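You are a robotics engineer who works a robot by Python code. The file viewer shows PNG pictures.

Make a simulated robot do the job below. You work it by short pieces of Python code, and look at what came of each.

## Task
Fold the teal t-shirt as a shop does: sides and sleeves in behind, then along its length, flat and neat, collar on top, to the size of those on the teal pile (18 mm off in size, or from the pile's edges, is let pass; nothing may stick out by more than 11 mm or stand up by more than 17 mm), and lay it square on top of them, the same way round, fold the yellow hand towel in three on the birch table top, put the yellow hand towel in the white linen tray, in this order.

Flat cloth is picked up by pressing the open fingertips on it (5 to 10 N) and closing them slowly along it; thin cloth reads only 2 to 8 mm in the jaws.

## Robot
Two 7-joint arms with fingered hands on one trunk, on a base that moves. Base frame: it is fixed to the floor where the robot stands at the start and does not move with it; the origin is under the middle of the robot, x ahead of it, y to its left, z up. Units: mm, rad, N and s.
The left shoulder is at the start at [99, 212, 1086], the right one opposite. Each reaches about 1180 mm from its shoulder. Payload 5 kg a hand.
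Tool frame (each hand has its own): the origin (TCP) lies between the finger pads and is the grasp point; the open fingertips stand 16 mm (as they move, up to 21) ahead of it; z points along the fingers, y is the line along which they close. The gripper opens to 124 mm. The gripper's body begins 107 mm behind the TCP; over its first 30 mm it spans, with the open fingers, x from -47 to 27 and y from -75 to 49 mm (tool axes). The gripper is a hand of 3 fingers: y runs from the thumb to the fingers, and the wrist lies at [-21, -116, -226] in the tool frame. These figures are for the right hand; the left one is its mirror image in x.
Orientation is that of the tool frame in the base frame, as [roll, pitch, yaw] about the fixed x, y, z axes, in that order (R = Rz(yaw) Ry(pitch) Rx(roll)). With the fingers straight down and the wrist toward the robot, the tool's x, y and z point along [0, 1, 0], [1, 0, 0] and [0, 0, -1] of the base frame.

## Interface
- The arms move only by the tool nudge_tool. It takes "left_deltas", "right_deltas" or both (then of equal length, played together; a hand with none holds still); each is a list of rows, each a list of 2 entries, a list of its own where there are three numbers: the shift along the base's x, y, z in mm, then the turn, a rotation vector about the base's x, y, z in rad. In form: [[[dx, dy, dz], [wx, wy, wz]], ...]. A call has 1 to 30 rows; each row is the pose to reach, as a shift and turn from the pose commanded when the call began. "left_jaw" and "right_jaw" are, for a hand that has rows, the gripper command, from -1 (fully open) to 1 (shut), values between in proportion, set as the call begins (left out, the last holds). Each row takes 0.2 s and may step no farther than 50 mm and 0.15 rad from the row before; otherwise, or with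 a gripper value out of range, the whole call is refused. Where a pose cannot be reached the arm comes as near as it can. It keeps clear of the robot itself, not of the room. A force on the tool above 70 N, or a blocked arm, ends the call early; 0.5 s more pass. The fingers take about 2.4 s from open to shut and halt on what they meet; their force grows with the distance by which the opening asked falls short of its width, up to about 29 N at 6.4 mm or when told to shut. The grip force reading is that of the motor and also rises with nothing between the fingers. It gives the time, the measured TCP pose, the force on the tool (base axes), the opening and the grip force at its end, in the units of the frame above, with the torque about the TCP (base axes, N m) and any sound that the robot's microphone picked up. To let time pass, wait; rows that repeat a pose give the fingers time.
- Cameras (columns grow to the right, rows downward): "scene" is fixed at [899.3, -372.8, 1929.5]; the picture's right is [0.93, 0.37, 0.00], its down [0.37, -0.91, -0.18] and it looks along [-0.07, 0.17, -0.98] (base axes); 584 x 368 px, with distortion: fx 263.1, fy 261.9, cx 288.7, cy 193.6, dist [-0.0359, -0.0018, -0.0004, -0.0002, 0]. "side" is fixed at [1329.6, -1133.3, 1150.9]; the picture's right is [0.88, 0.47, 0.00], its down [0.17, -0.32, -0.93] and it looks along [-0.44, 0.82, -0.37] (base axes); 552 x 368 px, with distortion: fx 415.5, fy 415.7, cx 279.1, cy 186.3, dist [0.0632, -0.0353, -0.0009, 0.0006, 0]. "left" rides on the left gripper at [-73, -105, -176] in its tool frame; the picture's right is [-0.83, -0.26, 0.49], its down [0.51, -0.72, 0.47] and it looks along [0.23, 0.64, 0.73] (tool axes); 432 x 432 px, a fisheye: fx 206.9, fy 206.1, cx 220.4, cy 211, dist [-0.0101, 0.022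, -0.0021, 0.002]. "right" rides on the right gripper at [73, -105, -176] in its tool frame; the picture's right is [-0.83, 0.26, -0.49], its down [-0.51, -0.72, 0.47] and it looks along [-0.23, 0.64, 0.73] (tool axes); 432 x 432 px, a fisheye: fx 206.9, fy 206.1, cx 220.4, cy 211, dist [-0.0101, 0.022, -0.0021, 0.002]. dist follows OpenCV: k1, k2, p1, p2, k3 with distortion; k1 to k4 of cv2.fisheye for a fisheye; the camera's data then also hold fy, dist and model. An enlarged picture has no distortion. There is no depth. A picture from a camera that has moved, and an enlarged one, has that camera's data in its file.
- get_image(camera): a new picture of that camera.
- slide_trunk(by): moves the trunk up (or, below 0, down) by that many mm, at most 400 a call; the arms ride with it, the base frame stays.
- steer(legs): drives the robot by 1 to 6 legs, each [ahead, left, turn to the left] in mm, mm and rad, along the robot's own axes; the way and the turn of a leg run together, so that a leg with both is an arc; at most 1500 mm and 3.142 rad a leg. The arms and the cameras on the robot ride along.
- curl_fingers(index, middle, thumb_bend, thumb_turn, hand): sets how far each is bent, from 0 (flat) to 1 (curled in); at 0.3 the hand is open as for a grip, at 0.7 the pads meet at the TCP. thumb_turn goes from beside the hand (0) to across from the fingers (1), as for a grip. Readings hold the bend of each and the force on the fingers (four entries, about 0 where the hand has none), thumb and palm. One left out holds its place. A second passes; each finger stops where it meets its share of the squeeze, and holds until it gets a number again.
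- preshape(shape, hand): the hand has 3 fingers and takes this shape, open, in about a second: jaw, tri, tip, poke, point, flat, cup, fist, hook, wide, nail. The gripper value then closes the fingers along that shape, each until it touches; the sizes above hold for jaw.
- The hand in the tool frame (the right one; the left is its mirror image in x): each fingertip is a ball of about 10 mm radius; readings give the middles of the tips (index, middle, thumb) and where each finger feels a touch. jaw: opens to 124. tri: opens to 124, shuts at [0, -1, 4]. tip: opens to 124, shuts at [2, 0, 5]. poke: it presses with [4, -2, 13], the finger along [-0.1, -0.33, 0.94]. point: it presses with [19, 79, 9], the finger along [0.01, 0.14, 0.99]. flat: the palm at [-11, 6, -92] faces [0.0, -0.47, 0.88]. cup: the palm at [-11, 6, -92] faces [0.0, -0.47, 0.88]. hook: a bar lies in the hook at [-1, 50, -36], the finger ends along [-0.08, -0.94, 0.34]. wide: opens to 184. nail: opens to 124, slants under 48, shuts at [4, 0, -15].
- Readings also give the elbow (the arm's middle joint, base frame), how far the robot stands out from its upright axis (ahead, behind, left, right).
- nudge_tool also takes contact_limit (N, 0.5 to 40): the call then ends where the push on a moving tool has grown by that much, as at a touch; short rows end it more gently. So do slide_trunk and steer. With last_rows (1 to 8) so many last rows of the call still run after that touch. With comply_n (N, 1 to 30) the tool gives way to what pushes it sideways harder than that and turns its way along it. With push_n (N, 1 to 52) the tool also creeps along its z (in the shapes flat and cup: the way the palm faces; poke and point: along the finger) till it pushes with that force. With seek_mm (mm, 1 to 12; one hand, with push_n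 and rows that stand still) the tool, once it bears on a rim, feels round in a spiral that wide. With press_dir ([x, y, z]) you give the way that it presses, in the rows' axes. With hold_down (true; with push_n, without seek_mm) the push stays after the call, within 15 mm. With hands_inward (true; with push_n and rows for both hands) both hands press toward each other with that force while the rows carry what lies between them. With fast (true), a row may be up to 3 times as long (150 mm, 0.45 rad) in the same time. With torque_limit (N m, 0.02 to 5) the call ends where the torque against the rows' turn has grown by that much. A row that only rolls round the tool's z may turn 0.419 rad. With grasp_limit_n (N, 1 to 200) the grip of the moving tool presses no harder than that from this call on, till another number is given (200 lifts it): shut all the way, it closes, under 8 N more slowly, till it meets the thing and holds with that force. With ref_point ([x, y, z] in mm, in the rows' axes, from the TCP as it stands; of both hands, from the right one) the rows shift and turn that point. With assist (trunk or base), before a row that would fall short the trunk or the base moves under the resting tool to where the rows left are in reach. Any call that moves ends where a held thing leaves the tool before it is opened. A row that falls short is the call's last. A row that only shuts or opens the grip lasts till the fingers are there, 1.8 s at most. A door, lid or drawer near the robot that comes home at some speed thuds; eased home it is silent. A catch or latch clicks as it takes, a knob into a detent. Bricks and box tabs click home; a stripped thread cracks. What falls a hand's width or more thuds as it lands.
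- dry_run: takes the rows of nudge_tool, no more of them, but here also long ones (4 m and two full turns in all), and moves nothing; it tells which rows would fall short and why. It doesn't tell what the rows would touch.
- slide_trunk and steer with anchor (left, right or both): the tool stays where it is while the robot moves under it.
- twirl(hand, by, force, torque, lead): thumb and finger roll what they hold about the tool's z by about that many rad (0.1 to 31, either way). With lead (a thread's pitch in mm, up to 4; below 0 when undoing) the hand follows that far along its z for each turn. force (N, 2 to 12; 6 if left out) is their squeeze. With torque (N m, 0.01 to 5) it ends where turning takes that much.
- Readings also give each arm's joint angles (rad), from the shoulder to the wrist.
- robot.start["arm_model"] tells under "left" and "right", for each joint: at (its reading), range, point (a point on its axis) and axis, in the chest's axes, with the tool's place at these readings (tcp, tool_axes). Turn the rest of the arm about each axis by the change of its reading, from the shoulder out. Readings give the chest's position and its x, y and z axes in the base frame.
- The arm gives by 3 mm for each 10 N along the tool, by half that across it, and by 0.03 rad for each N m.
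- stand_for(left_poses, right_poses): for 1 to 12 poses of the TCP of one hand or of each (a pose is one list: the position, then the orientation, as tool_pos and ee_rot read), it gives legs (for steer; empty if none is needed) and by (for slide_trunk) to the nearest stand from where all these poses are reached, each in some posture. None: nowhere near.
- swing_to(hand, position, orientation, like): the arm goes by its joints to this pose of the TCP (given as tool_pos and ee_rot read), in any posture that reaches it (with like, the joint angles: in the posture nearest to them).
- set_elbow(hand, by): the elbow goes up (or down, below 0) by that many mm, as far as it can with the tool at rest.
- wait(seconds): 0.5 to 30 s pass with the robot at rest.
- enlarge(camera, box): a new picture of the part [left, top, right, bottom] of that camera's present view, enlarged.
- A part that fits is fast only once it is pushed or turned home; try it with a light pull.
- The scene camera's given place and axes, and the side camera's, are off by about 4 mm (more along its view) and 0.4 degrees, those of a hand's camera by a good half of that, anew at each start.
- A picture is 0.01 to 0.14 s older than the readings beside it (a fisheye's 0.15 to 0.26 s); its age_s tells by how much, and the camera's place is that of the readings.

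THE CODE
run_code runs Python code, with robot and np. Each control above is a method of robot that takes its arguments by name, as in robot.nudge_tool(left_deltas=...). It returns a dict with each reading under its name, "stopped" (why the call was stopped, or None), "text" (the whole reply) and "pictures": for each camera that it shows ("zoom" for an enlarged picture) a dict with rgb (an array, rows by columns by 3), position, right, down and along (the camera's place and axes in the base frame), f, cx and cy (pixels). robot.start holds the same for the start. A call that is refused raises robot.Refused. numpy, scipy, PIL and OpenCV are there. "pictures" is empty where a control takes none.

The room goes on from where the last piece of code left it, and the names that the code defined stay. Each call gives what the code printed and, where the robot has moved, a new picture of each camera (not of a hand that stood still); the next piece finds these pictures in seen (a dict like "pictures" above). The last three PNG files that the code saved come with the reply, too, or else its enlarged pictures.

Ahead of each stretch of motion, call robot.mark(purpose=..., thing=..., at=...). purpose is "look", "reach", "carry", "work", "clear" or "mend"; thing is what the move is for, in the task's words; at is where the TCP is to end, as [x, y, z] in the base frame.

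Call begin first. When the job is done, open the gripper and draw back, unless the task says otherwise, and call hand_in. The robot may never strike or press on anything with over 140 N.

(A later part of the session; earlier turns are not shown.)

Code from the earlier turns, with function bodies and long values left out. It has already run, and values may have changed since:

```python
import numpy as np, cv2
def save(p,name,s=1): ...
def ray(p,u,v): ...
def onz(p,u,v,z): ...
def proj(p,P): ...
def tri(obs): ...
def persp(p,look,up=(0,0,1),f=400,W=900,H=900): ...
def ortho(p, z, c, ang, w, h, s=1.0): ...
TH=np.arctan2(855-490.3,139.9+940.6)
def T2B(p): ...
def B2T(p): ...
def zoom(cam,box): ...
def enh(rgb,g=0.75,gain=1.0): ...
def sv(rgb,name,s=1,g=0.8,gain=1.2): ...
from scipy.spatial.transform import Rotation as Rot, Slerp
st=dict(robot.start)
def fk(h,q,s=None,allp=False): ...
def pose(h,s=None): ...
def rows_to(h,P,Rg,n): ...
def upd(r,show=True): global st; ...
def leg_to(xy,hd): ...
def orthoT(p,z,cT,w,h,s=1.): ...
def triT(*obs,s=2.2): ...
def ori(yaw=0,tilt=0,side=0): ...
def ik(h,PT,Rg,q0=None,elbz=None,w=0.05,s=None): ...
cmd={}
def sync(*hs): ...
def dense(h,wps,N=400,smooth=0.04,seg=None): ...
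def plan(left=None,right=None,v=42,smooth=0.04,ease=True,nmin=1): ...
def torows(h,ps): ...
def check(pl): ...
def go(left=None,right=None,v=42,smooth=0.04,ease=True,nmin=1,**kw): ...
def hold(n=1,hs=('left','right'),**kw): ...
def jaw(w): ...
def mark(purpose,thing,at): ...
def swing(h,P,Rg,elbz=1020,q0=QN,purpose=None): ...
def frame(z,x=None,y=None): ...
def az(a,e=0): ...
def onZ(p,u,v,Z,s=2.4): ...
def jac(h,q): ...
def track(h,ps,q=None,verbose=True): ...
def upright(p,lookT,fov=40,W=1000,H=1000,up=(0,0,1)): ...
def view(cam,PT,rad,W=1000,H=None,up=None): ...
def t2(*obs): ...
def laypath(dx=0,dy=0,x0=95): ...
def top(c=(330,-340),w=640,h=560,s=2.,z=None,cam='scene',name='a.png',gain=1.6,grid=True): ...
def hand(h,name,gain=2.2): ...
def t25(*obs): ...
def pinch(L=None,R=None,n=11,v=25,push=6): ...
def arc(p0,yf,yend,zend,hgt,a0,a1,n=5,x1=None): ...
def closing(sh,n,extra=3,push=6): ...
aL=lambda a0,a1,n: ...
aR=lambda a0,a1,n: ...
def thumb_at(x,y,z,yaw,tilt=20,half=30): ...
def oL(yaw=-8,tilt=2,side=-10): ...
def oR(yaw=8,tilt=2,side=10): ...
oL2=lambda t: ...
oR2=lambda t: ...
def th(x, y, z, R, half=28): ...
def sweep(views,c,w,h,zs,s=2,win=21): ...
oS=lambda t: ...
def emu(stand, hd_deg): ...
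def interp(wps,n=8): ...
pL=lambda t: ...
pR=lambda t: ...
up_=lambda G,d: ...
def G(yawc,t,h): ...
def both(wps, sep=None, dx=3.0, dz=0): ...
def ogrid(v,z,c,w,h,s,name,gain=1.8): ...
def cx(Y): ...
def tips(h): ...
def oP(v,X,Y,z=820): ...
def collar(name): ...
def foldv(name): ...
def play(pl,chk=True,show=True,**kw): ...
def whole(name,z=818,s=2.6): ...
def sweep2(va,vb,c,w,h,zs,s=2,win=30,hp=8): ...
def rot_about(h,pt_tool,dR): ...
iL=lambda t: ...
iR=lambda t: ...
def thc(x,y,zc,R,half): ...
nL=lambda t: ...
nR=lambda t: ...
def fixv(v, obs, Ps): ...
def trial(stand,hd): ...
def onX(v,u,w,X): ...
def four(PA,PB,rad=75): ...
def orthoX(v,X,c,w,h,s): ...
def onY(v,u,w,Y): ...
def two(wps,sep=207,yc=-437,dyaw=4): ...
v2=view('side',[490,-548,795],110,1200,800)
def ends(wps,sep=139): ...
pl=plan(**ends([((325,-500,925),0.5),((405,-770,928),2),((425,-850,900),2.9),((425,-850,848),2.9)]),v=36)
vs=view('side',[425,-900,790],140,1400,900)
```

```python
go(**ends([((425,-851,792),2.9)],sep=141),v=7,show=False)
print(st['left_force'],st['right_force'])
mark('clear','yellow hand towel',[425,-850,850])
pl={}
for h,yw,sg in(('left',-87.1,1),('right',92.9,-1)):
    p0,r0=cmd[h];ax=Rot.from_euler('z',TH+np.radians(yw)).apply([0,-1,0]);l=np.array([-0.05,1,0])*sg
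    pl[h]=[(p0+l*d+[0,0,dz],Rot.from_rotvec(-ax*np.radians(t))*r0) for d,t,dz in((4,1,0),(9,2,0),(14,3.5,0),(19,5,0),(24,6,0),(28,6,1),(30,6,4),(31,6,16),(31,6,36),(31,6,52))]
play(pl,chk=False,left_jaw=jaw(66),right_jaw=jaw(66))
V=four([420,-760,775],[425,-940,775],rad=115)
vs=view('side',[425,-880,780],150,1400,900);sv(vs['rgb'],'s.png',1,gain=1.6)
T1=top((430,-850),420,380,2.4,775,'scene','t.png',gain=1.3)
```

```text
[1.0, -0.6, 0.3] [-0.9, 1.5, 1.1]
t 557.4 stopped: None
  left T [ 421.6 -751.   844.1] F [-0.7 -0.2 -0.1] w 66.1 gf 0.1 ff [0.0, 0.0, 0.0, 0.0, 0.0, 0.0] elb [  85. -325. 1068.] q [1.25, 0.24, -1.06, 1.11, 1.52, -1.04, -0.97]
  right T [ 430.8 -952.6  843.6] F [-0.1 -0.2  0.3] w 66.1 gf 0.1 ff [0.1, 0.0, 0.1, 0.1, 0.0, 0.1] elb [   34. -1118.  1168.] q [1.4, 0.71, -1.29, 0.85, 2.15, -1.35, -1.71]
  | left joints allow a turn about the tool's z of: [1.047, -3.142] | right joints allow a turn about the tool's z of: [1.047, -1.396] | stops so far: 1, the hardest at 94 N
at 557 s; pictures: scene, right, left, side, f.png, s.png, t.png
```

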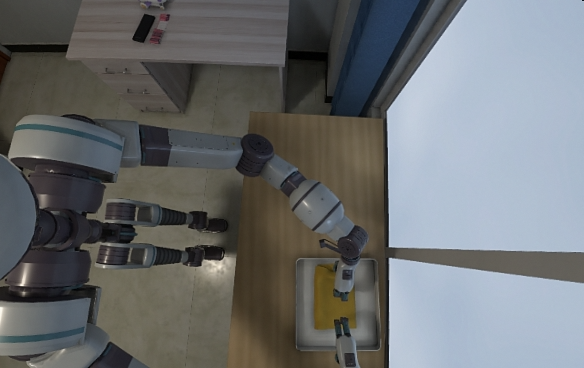

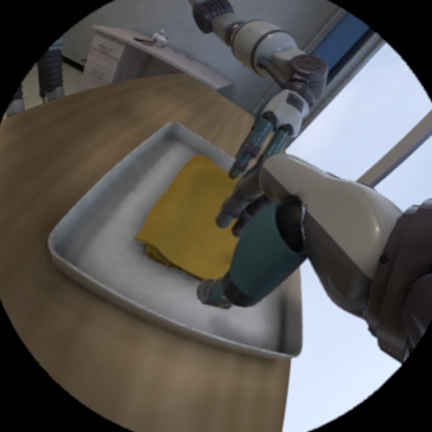

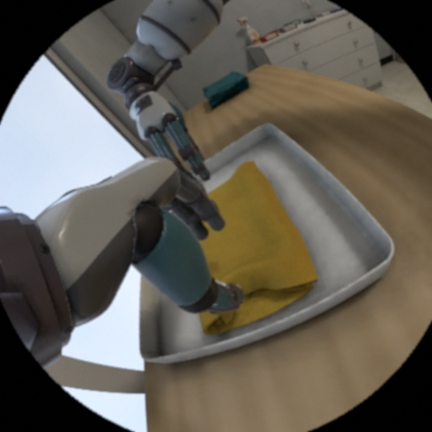

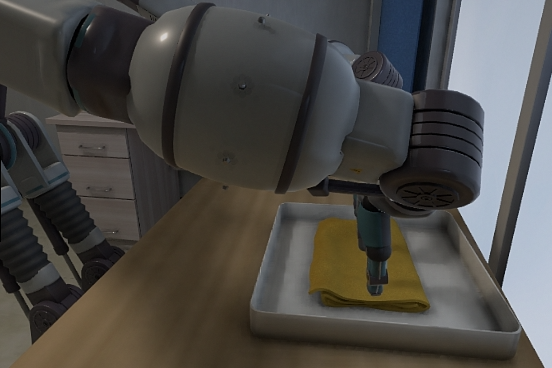

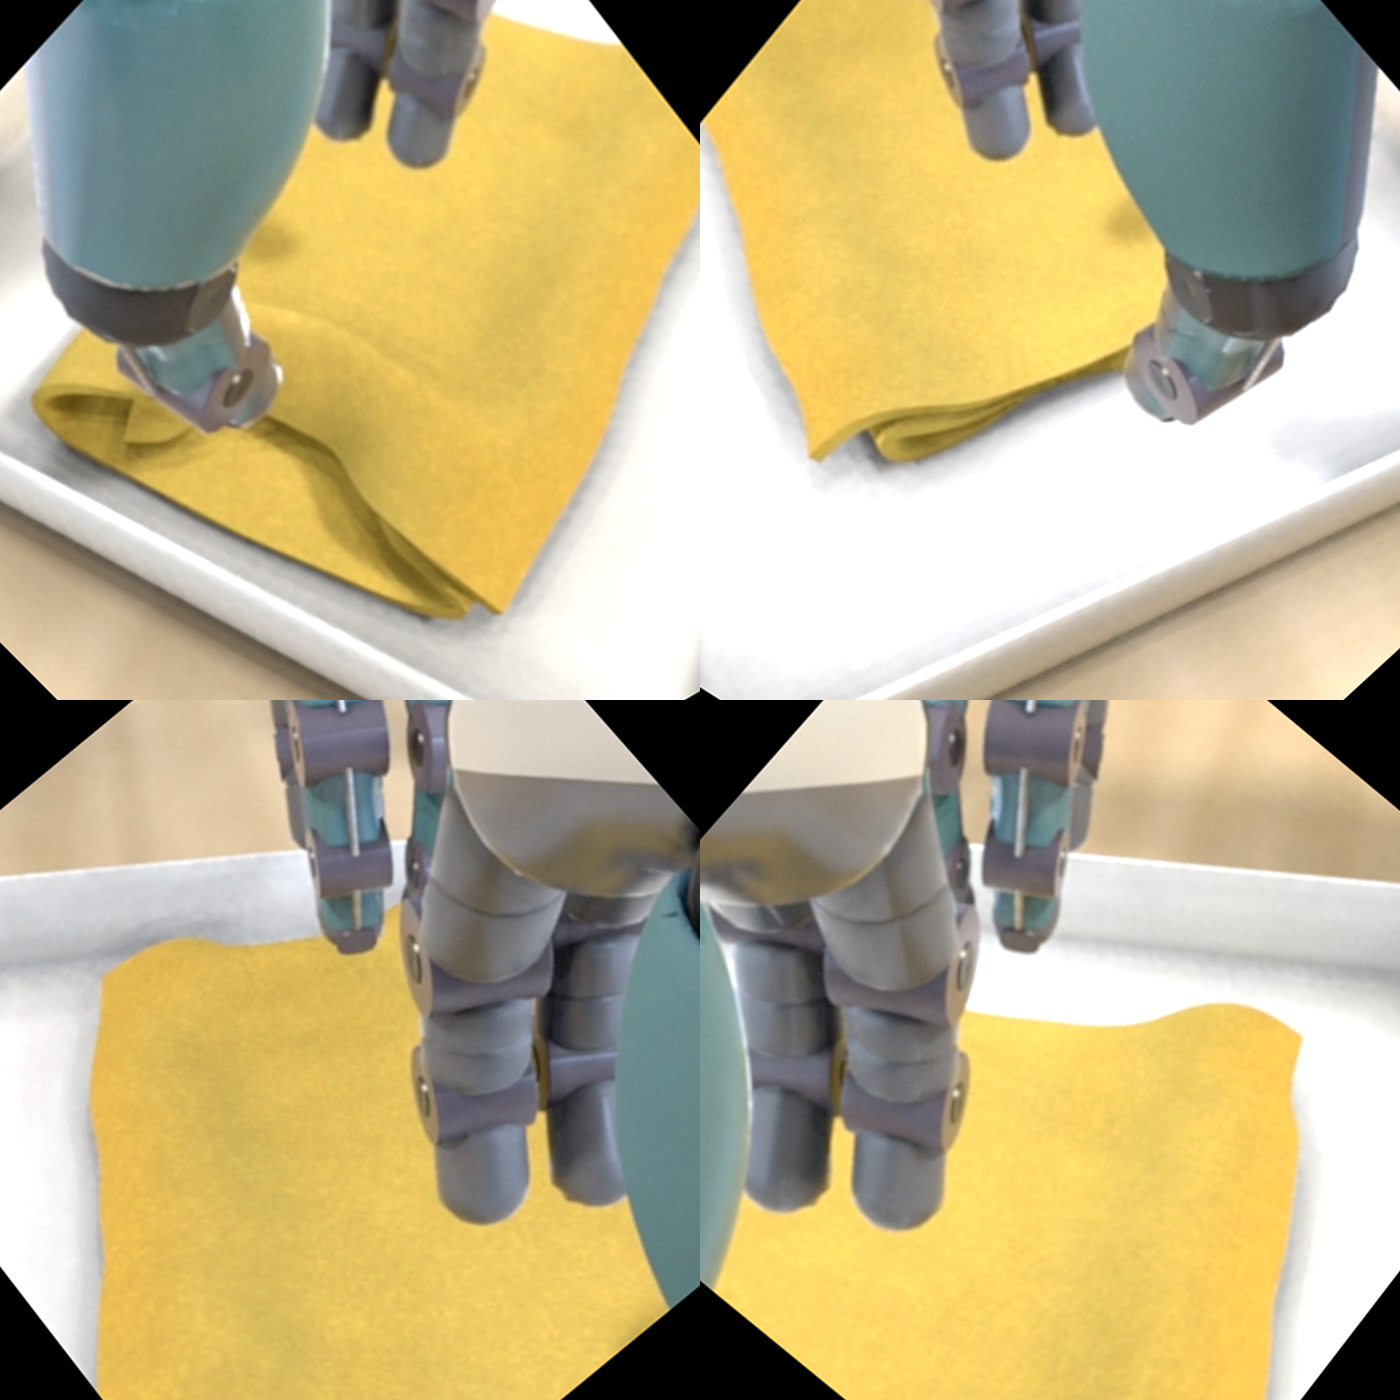

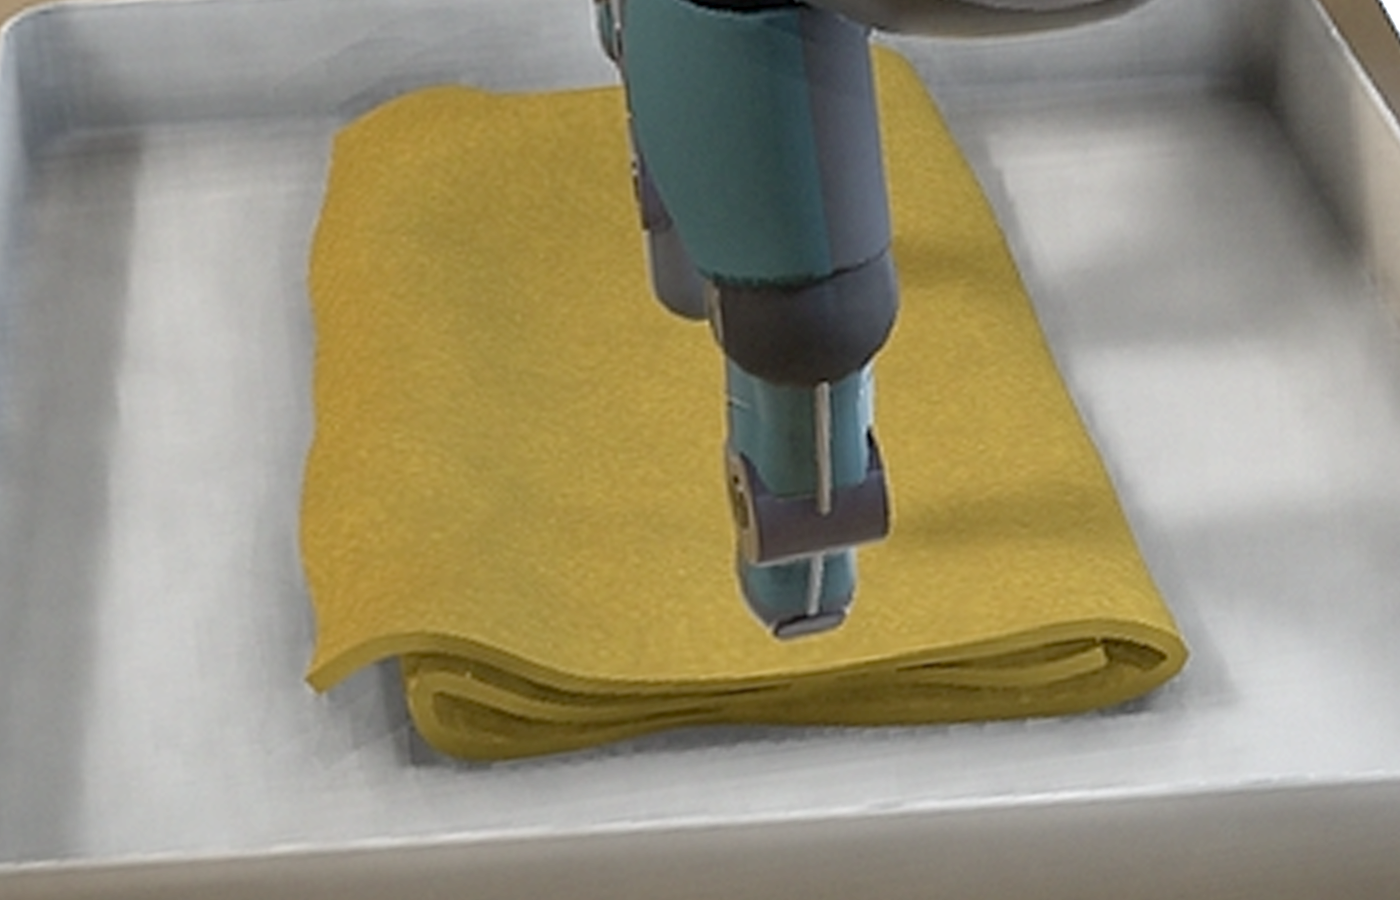

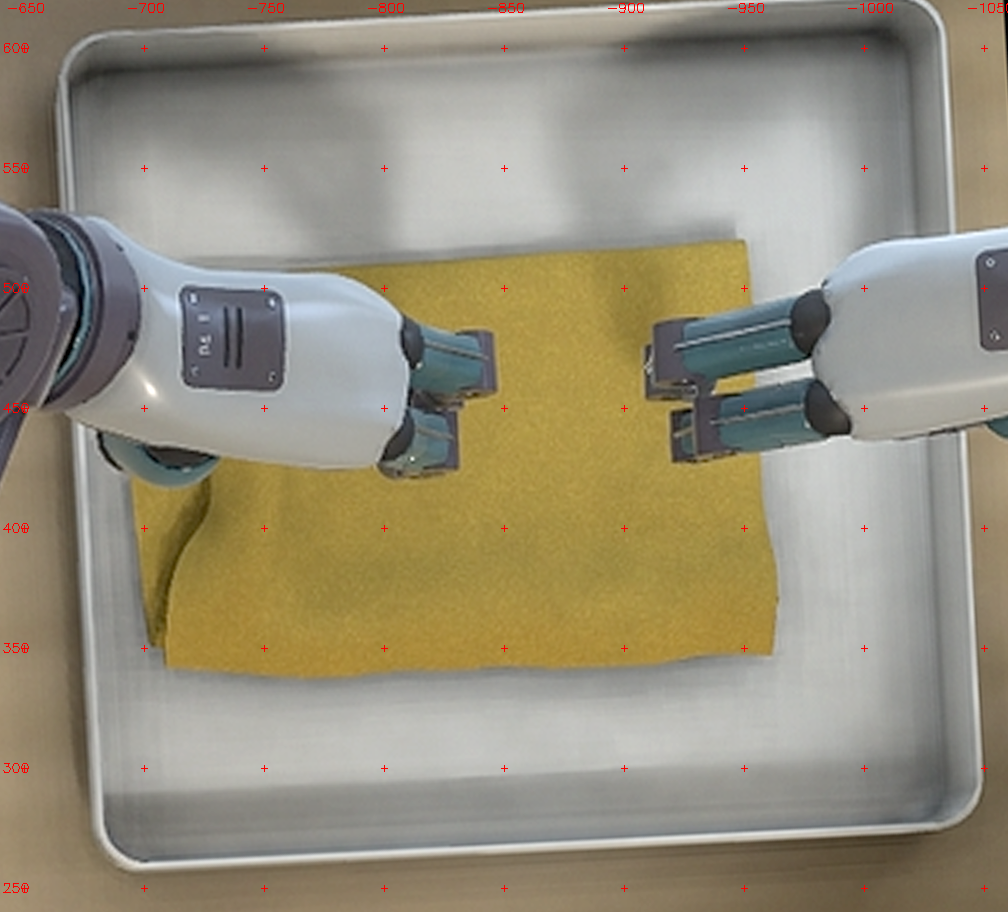

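```python
mark('work','yellow hand towel',[421,-724,797])
oS=ori(-87,0,0)
go(left=[([424,-790,830],ori(-87,4,0)),([425,-803,798],oS)],right=[([425,-975,890],ori(88,9,0)),([390,-1000,950],ori(75,9,0))],v=24,show=False,left_jaw=jaw(10))
print(tips('left'),st['left_force'])
v=view('right',[425,-750,785],110,1000,700);sv(v['rgb'],'r0.png',1,gain=1.6)
p0=cmd['left'][0]
pl={'left':[(np.array([425-0.05*d,-803+d,796.0]),oS) for d in (5,14,25,36,47,58,68,75,79)]}
play(pl,chk=False);print(tips('left'))
v=view('right',[425,-750,785],110,1000,700);sv(v['rgb'],'r1.png',1,gain=1.6)
v=view('left',[420,-735,775],110,900,900);sv(v['rgb'],'l.png',1,gain=1.8)
```

```text
[[417.0, -815.0, 793.0], [441.0, -814.0, 794.0], [424.0, -786.0, 796.0]] [-0.2, -0.5, 0.2]
t 561.5 stopped: None
  left T [ 420.  -724.9  796.1] F [ 0.3 -0.1  0.1] w 9.1 gf 0.0 ff [0.1, 0.0, 0.1, 0.0, 0.0, 0.1] elb [  89. -336. 1076.] q [1.27, 0.23, -1.15, 1.06, 1.44, -1.06, -0.93]
  right T [  389.6 -1000.5   948.2] F [ 0.1 -0.5  0. ] w 66.1 gf 0.0 ff [0.1, 0.0, 0.0, 0.1, 0.1, 0.0] elb [  -59. -1220.  1218.] q [1.42, 1.02, -1.26, 1.3, 2.15, -1.12, -1.31]
  | left joints allow a turn about the tool's z of: [0.873, -3.316] | stops so far: 1, the hardest at 94 N
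[[412.0, -739.0, 791.0], [436.0, -739.0, 792.0], [419.0, -710.0, 792.0]]
at 562 s; pictures: scene, right, left, side, r0.png, r1.png, l.png
```

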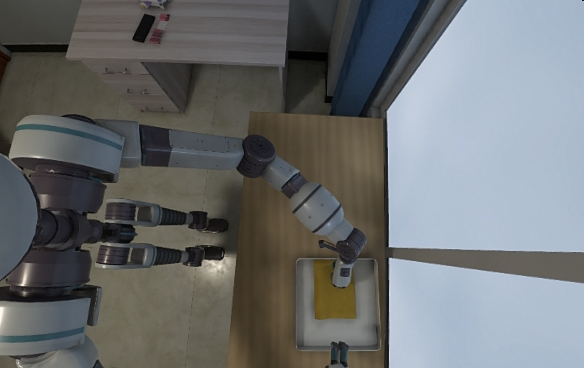

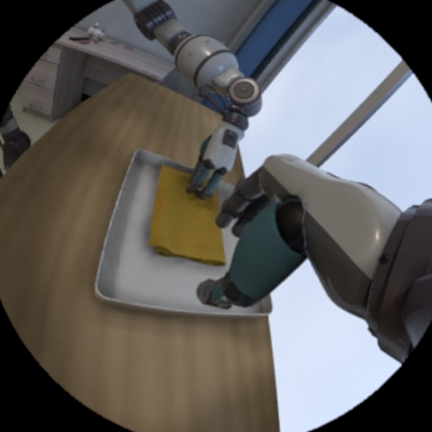

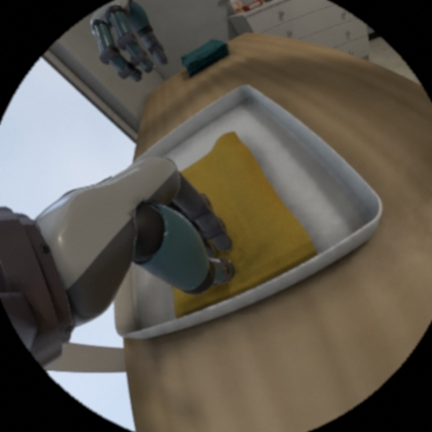

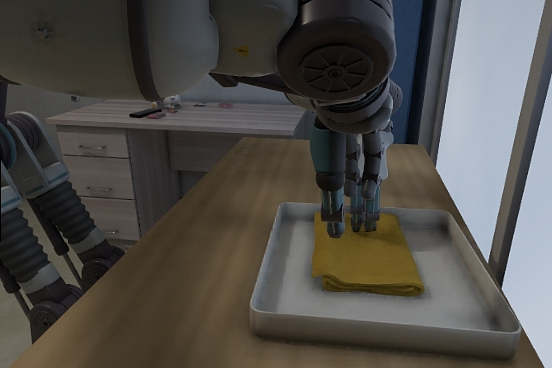

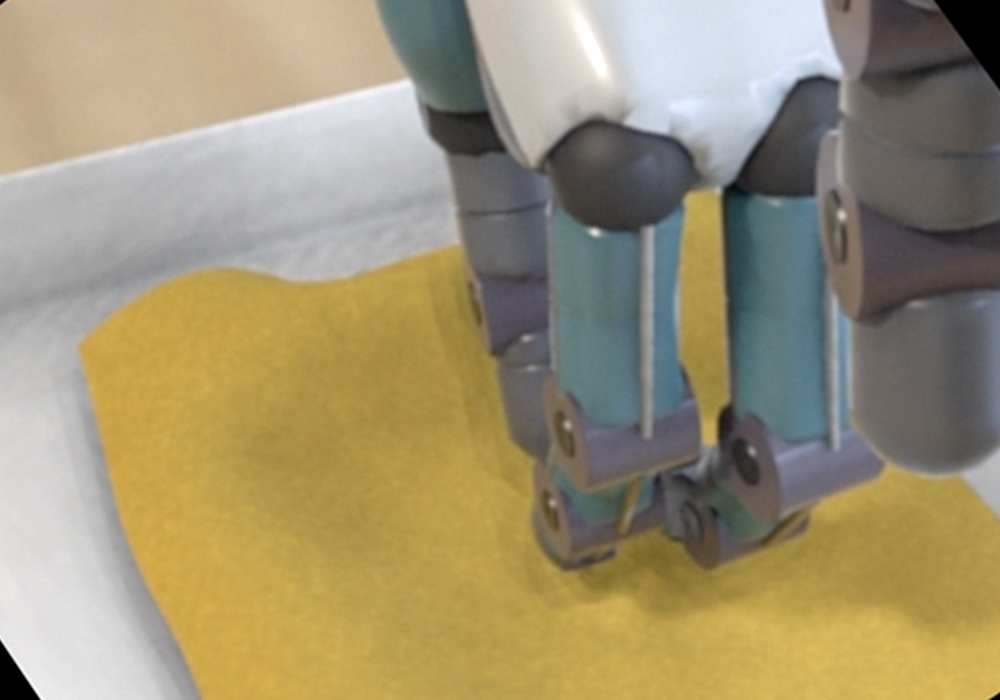

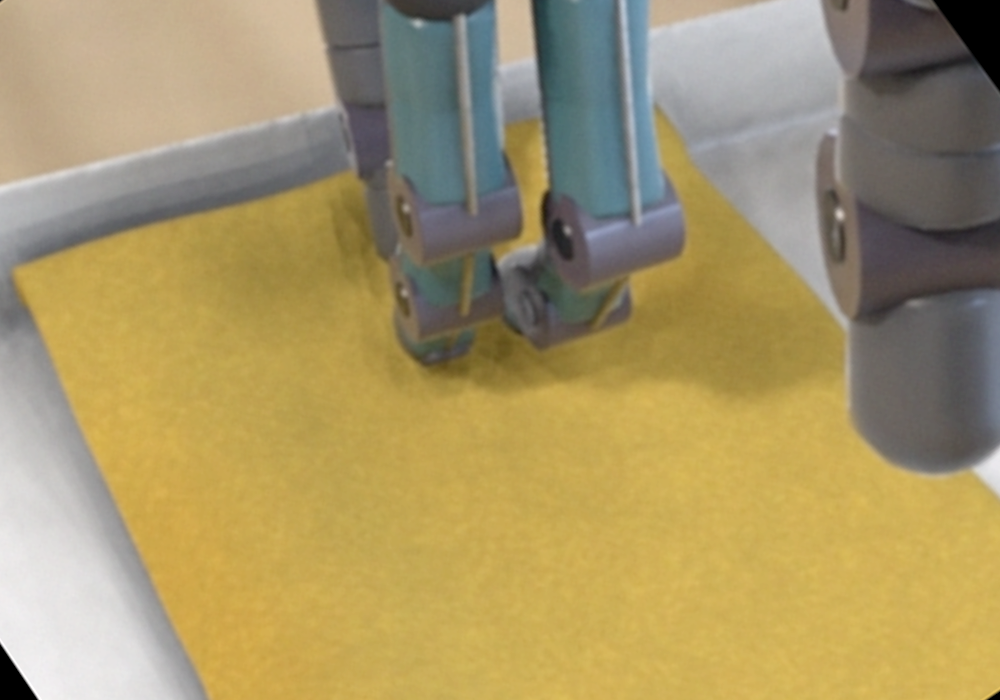

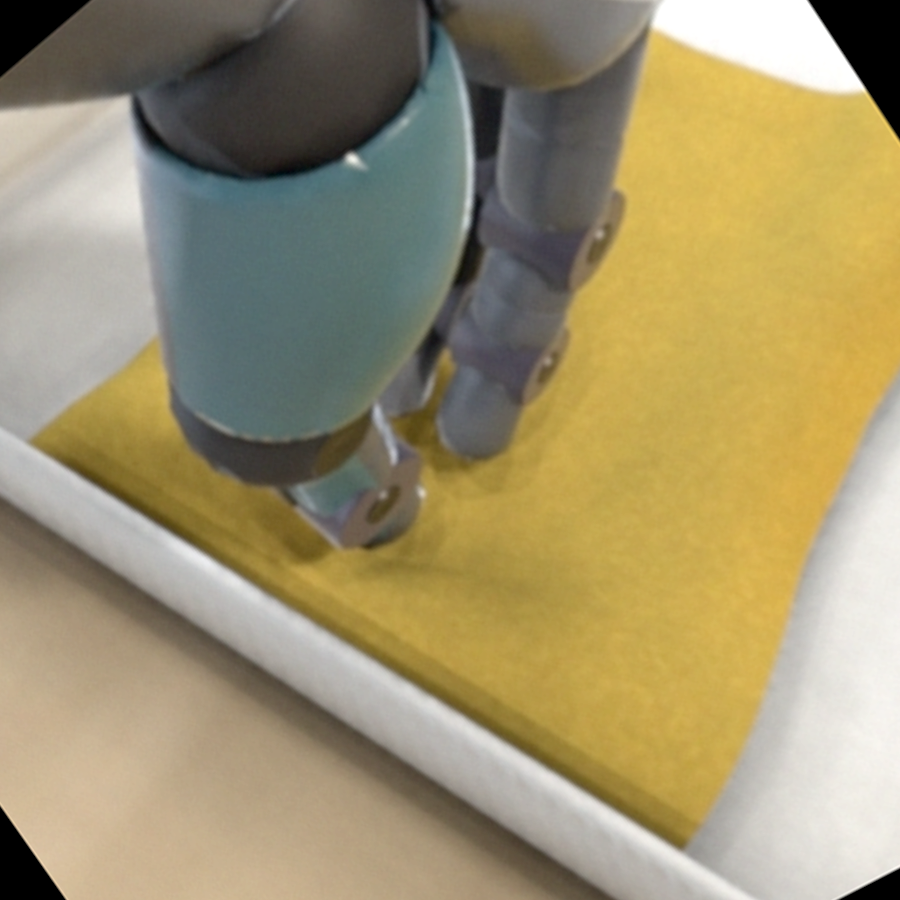

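```python
print(pose('left')); print(pose('right'))
top((430,-850),520,400,2.2,775,'scene','t.png',gain=1.3)
r=robot.get_image(camera='left'); sv(r['pictures']['left']['rgb'],'l.png',2)
r=robot.get_image(camera='right'); sv(r['pictures']['right']['rgb'],'r.png',2)
```

```text
(array([1120.3, -412. ,  796.1]), Rotation.from_matrix(array([[ 0.9,  0.4, -0. ],
                            [ 0.4, -0.9,  0. ],
                            [-0. , -0. , -1. ]])))
(array([1179.6, -682.9,  948.2]), Rotation.from_matrix(array([[-1. , -0.1, -0. ],
                            [-0.1,  1. ,  0.2],
                            [-0. ,  0.2, -1. ]])))
<lambda> (G, d)
at 562 s; pictures: t.png, l.png, r.png
```

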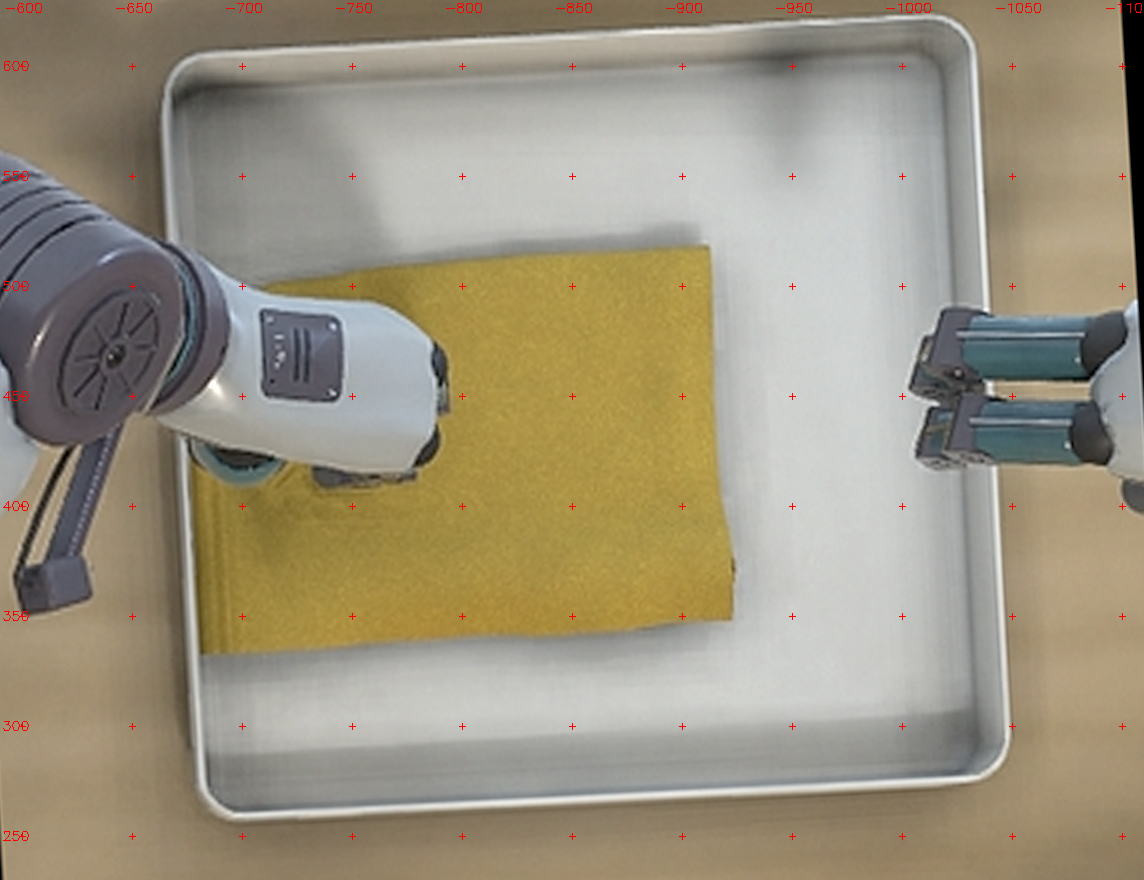

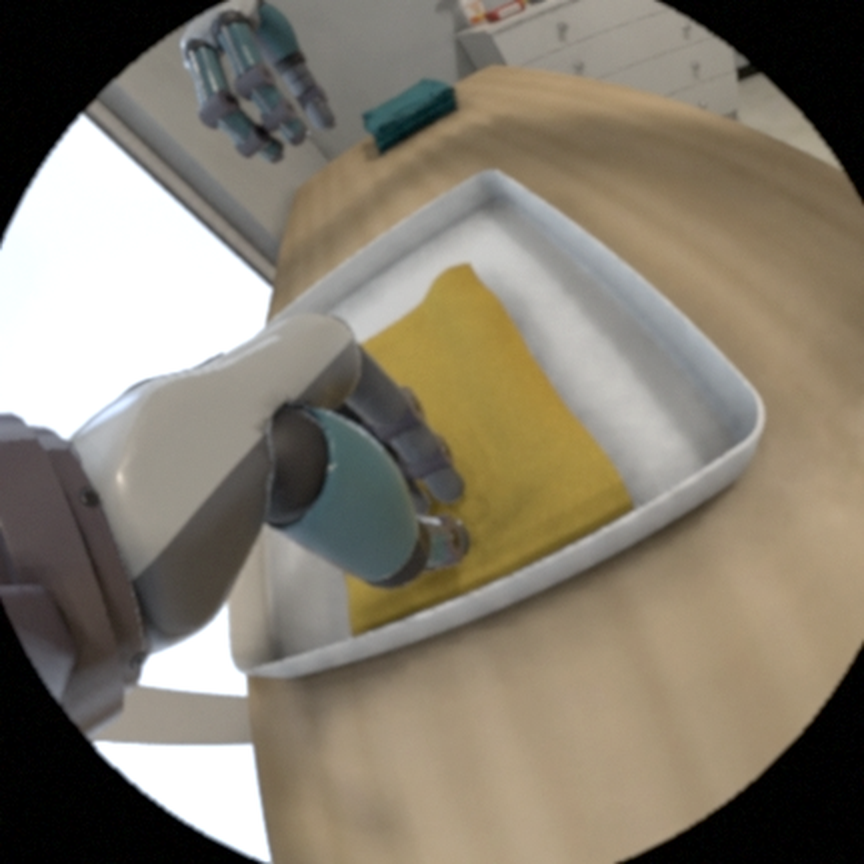

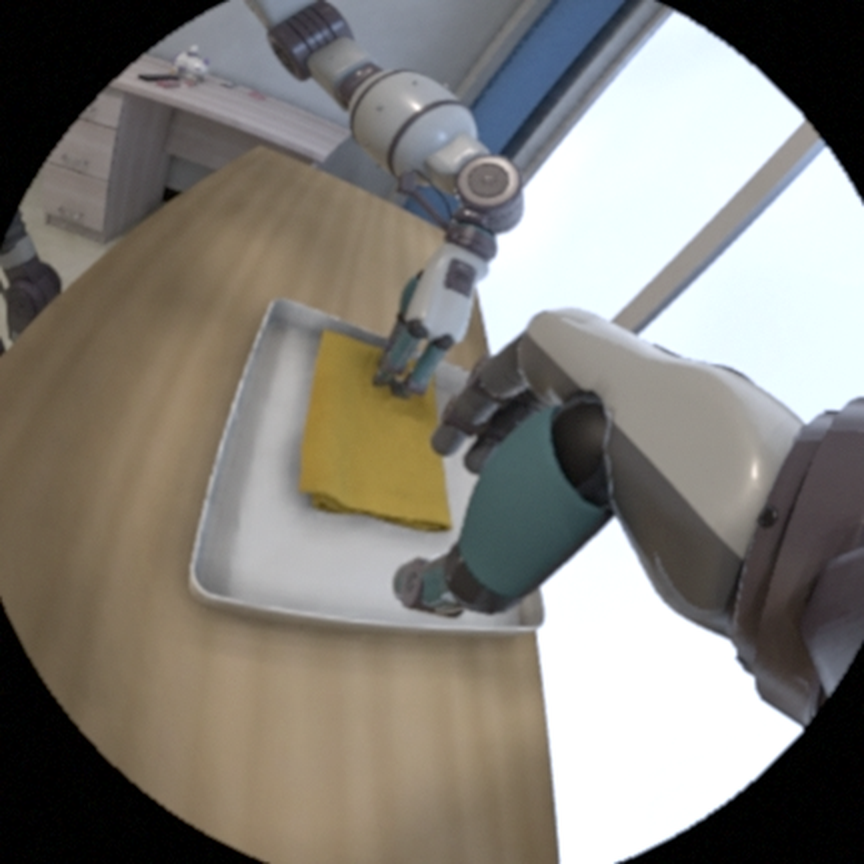

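```python
v=view('right',np.array([410,-690,775.]),120,1100,800,up=np.array([0,0,1.]))
print(type(v))
try:
    sv(v['rgb'],'a.png',1)
except Exception as e:
    print(e, v if not isinstance(v,tuple) else [type(x) for x in v])
v2=view('side',np.array([410,-780,775.]),200,1100,700,up=np.array([0,0,1.]))
sv(v2['rgb'],'b.png',1)
print(B2T(np.array([899.3, -372.8, 1929.5])), B2T(np.array([1329.6, -1133.3, 1150.9])))
```

```text
Traceback (most recent call last):
  File "code215", line 1, in <module>
    v=view('right',np.array([410,-690,775.]),120,1100,800,up=np.array([0,0,1.]))
  File "code26", line 17, in view
    return upright(z,PT,2*np.degrees(np.arctan(rad/d)),W,H or W,up or ((1,0,0) if cam=='scene' else (0,0,1)))
                                                                ^^^^^^^^^^^^^^^^^^^^^^^^^^^^^^^^^^^^^^^^^^^^
ValueError: The truth value of an array with more than one element is ambiguous. Use a.any() or a.all()
at 562 s; pictures: 1479_zoom.png
```

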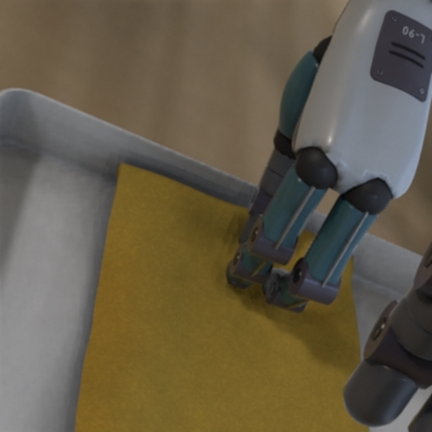

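```python
v=view('right',np.array([400,-690,775.]),120,1100,800)
print(type(v))
sv(v['rgb'] if isinstance(v,dict) else v,'a.png',1)
v2=view('side',np.array([410,-780,775.]),200,1100,700)
sv(v2['rgb'] if isinstance(v2,dict) else v2,'b.png',1)
print(B2T(np.array([899.3, -372.8, 1929.5])), B2T(np.array([1329.6, -1133.3, 1150.9])))
```

```text
<class 'dict'>
[ 223.2 -617.1 1929.5] [  387.7 -1475.3  1150.9]
at 562 s; pictures: a.png, b.png
```

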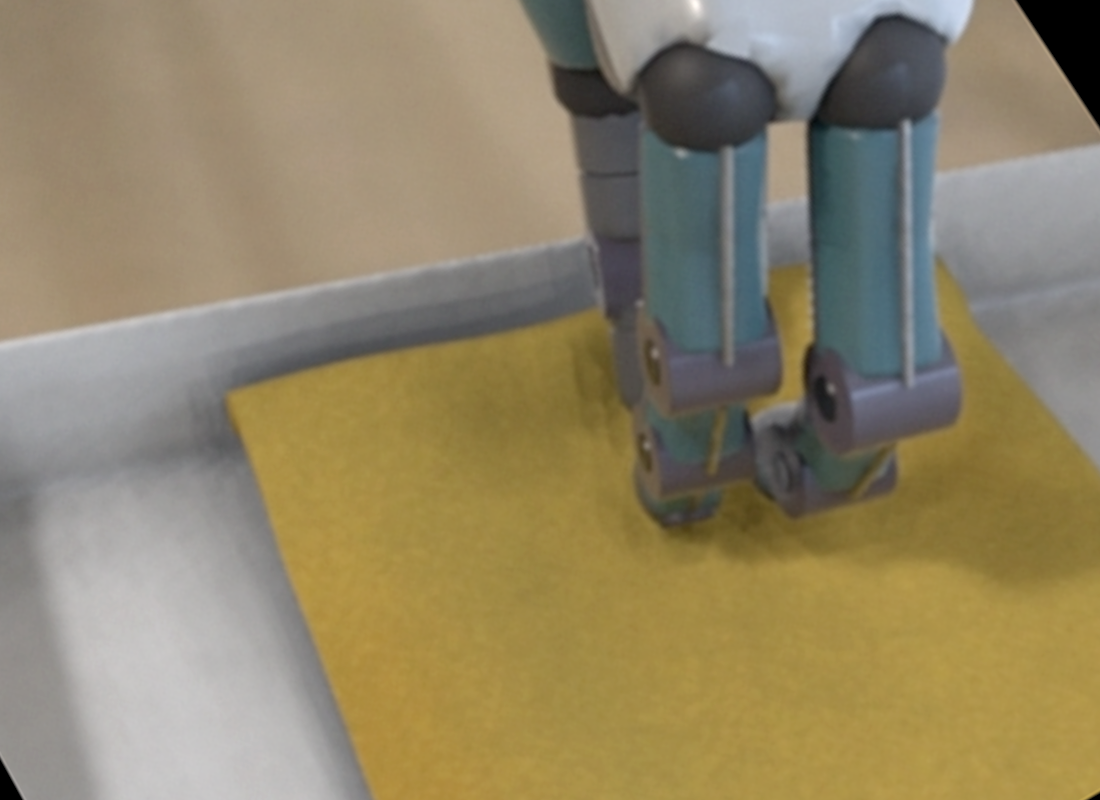

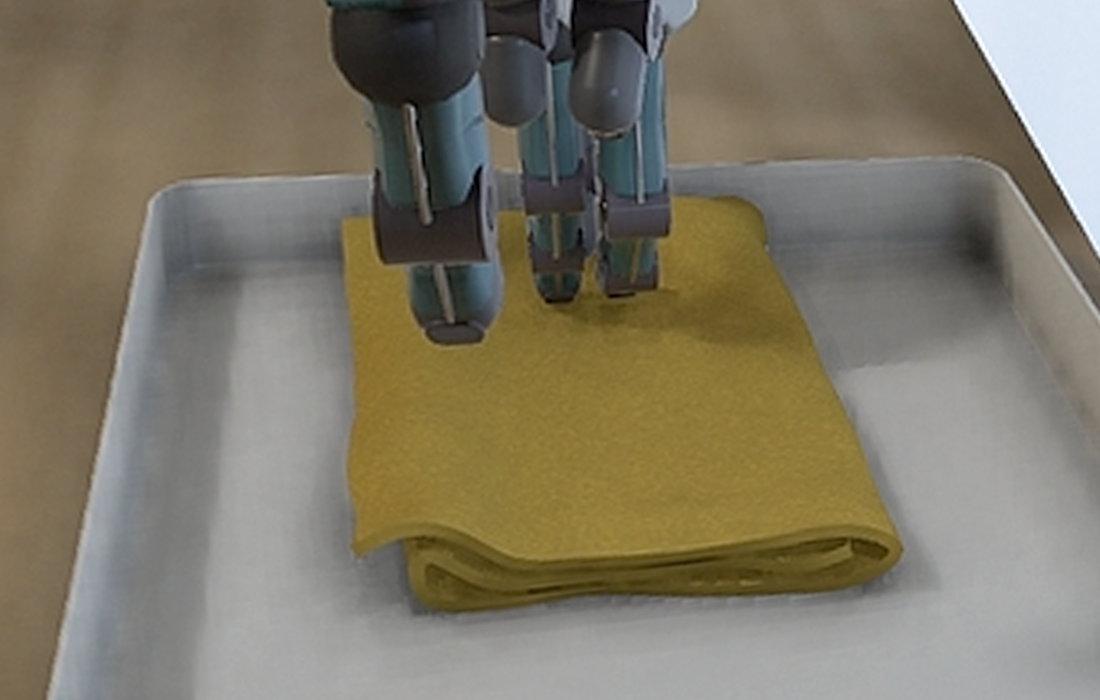

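```python
sync()
RL=ori(-87,0,0)
mark('mend','yellow hand towel',[432,-860,797])
r=go(left=[(np.array([421,-735,815.]),RL),(np.array([430,-845,815.]),RL),(np.array([432,-860,797.]),RL)],
     right=[(np.array([330,-1030,985.]),ori(65,12,0)),(np.array([260,-1040,1005.]),ori(50,16,0)),(np.array([200,-1030,1010.]),ori(35,20,0))],v=32,right_jaw=-1)
print(r['text'][:1500])
v2=view('side',np.array([410,-800,775.]),200,1100,700)
sv(v2['rgb'],'b.png',1)
top((430,-850),520,400,2.2,775,'scene','t.png',gain=1.3)
```

```text
t 564.1 stopped: None
  left T [ 430.6 -860.9  796. ] F [ 0.9 -0.2 -0.4] w 9.3 gf 0.1 ff [0.1, 0.1, 0.1, 0.0, 0.0, 0.1] elb [ 112. -468. 1113.] q [1.37, -0.05, -1.26, 0.74, 1.51, -0.98, -0.95]
  right T [  199.8 -1029.6  1011.9] F [ 0.5 -0.2 -0.1] w 117.9 gf 0.0 ff [0.0, 0.1, 0.1, 0.0, 0.0, 0.0] elb [ -323. -1308.  1347.] q [1.18, 1.67, -1.28, 2.11, 1.91, -0.25, -0.55]
  | left joints allow a turn about the tool's z of: [0.349, -2.443] | right joints allow a turn about the tool's z of: [0.0, 0.0] | stops so far: 1, the hardest at 94 N
clock: 564.1
left_tool_pos: [1173.8, -537.5, 796.0]
left_ee_rot: [-3.139, -0.003, 0.38]
left_force: [0.9, -0.2, -0.4]
left_wrist_torque: [0.02, -0.03, -0.02]
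left_gripper_width: 9.3
left_gripper_force: 0.1
left_shape: jaw
left_bend: [0.67, 0.67, 0.67, 1.0]
left_finger forces: [0.1, 0.1, 0.1, 0.0, 0.0, 0.1]
left_fingertips: [[-8.7, 13.4, 5.2], [15.5, 14.6, 4.1], [0.0, -17.0, 3.6]]
left_joint angles: [1.37, -0.049, -1.262, 0.738, 1.513, -0.977, -0.953]
left_elbow: [746.6, -267.1, 1112.7]
right_tool_pos: [1009.1, -771.1, 1011.9]
right_ee_rot: [2.797, -0.003, 2.508]
right_force: [0.5, -0.2, -0.1]
right_wrist_torque: [0.0, 0.04, 0.02]
right_gripper_width: 117.9
right_gripper_force: 0.0
right_shape: jaw
right_bend: [0.3, 0.3, 0.34, 0.97]
right_finger forces: [0.0, 0.1, 0.1, 0.0, 0.0, 0.0]
right_fingertips: [[8.3, 70.6, 3.9], [-15.6, 71.5, 5.4], [-0.3, -71.4, 1.9]]
right_joint angles: [1.183, 1.672, -1.276, 2.114, 1.911, -0.251, -0.55]
right_elbow: [603.0, -1202.4, 1347.4]
left joints allow a turn about the tool's z of: [0.349, -2.443]
right joints allow a turn about the tool's z of: [0.0, 0.0]
trunk travel left (down, up): [-515.0, 48.0]
robot x, y, heading: [355.5, -555.4, 0.315]
stands out: [866.0, 260.0, 281.0, 769.0]
chest position: [376.2, -549.7, 1334.2]
chest axes: [[0.9079, 0.2986, -0.2941], [-0.3124, 0.95, -0.0001], [0.2794, 0.092, 0.9558]]
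stops so far: 1, the hardest at 94 N
at 565 s; pictures: scene, right, left, side, b.png, t.png
```

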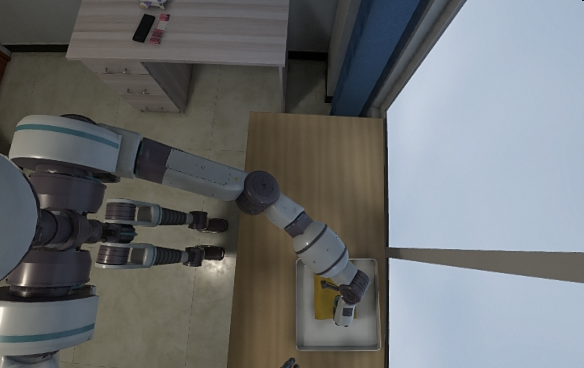

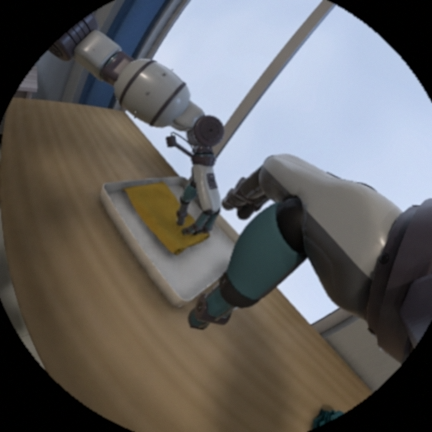

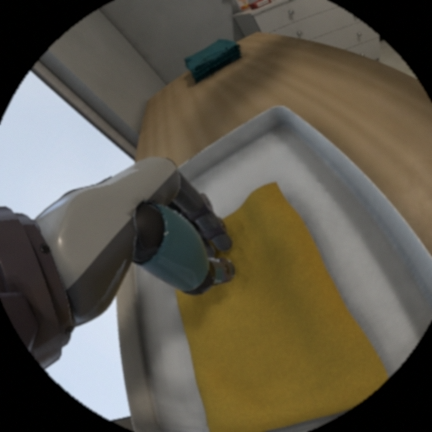

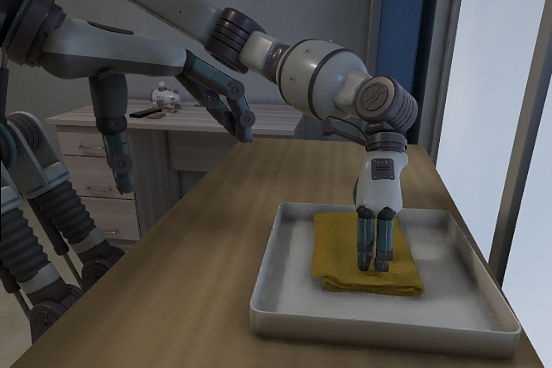

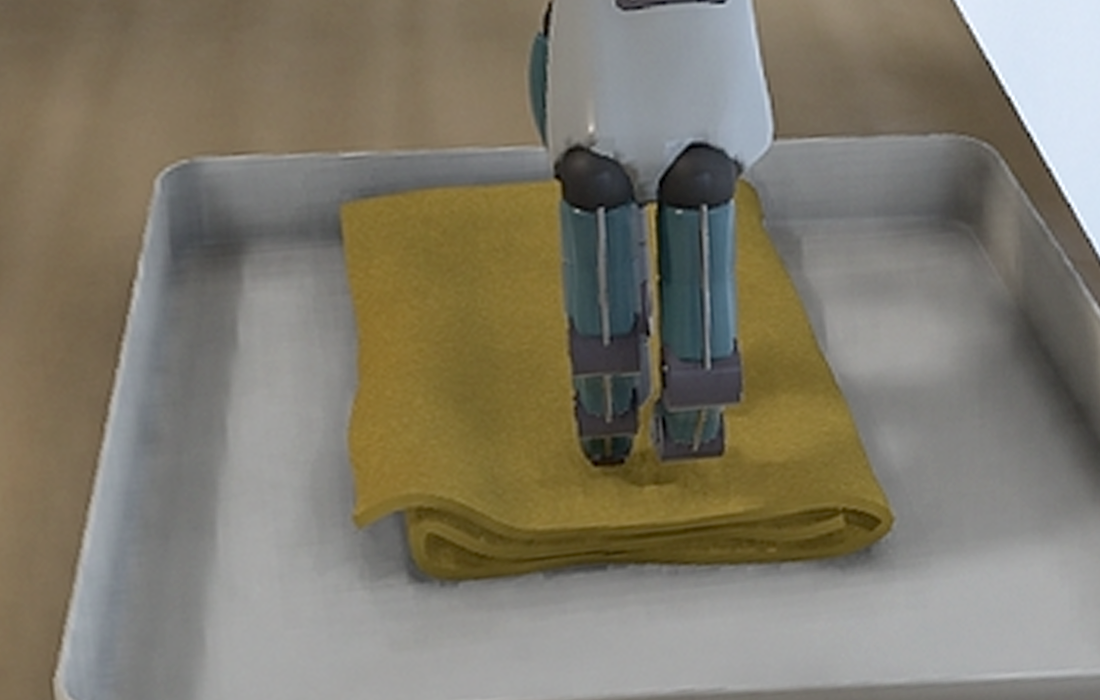

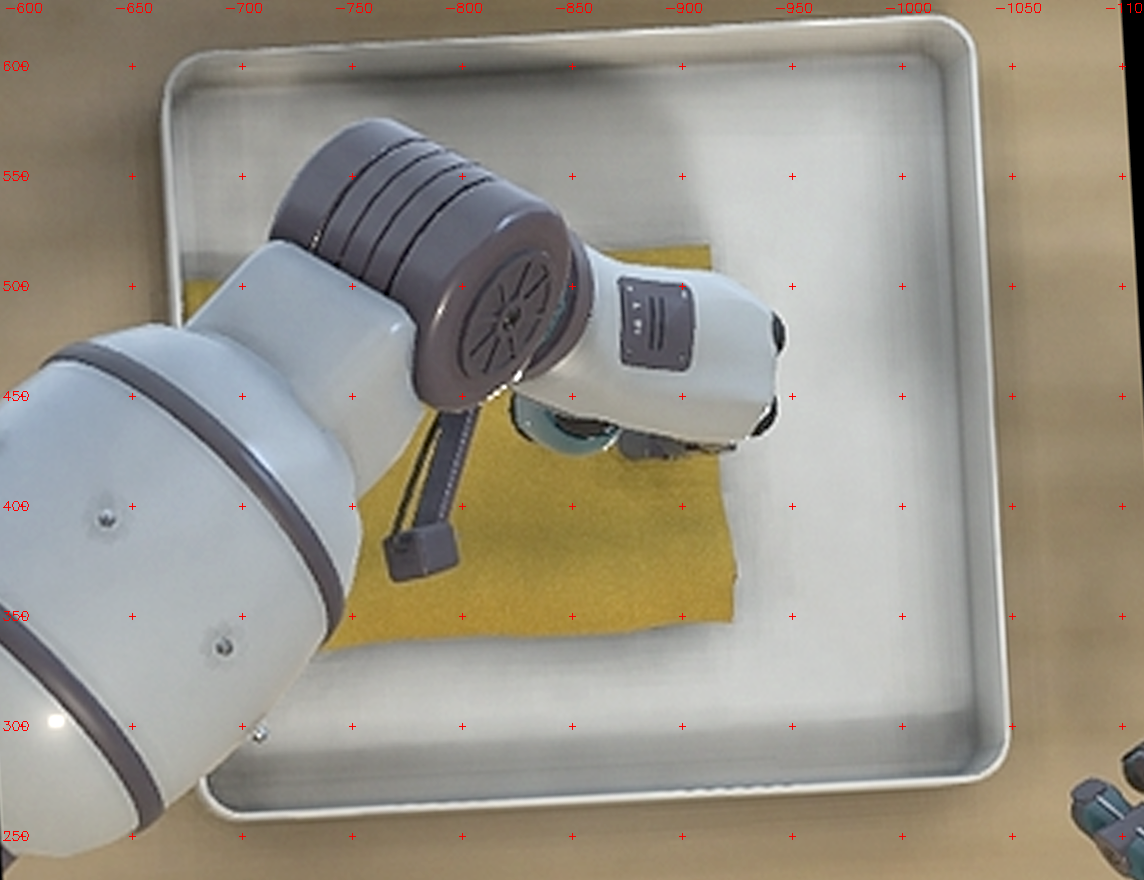

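```python
mark('mend','yellow hand towel',[434,-905,790])
r=hold(5,('left',),push_n=2.5)
print(r['text'][:260])
sync()
P,_=pose('left'); PT=B2T(P); print(PT)
r=go(left=[(PT+np.array([2,-45,0.]),RL)],v=9,push_n=2.5)
print(r['text'][:260])
v2=view('side',np.array([410,-800,775.]),200,1100,700)
sv(v2['rgb'],'b.png',1)
v=view('right',np.array([410,-780,775.]),200,1100,700)
sv(v['rgb'],'a.png',1)
top((430,-850),520,400,2.2,775,'scene','t.png',gain=1.3)
```

```text
t 566.4 stopped: None
  left T [ 432.9 -860.6  791.7] F [-0.3 -0.4  1.9] w 9.4 gf 0.1 ff [0.0, 0.0, 0.0, 0.0, 0.1, 0.0] elb [ 113. -469. 1109.] q [1.36, -0.05, -1.26, 0.72, 1.52, -0.97, -0.96]
  right T [  199.7 -1029.7  1012. ] F [-1.3  0.4 -0.4] w 117.9 gf 0.1 ff [0.0, 0.1, 0.0, 0.1, 0.1, 0.0] elb [ -323. -1308.  1347.] q [1.18, 1.67, -1.28, 2.11, 1.91, -0.25, -0.55]
  | left joints allow a turn about the tool's z of: [0.349, -2.443] | stops so far: 1, the hardest at 94 N
clock: 566.4
left_tool_pos: [1175.9, -536.5, 791.7]
left_ee_rot: [-3.141, -0.003, 0.38]
left_force: [-0.3, -0.4, 1.9]
left_mean force: [0.05, -0.2, 0.62]
left_wrist_torque: [0.01, 0.0, -0.01]
left_gripper_width: 9.4
left_gripper_force: 0.1
left_shape: jaw
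left
[ 432.9 -860.6  791.7]
t 568.4 stopped: None
  left T [ 433.4 -905.2  790.6] F [1.4 0.5 2.1] w 10.7 gf 0.1 ff [0.0, 0.1, 0.1, 0.0, 0.1, 0.1] elb [ 105. -528. 1126.] q [1.38, -0.18, -1.23, 0.54, 1.52, -0.97, -1.03]
  right T [  199.3 -1028.4  1010.9] F [0.6 0.5 0.9] w 117.9 gf 0.0 ff [0.0, 0.0, 0.0, 0.1, 0.0, 0.1] elb [ -323. -1308.  1347.] q [1.18, 1.67, -1.27, 2.12, 1.91, -0.25, -0.55]
  | left joints allow a turn about the tool's z of: [0.0, -2.094] | stops so far: 1, the hardest at 94 N
clock: 568.4
left_tool_pos: [1190.6, -578.6, 790.6]
left_ee_rot: [-3.139, -0.003, 0.381]
left_force: [1.4, 0.5, 2.1]
left_wrist_torque: [0.0, 0.0, -0.03]
left_gripper_width: 10.7
left_gripper_force: 0.1
left_shape: jaw
left_bend: [0.66, 0.67, 0.67, 1.0]
left_f
at 571 s; pictures: scene, left, side, b.png, a.png, t.png
```

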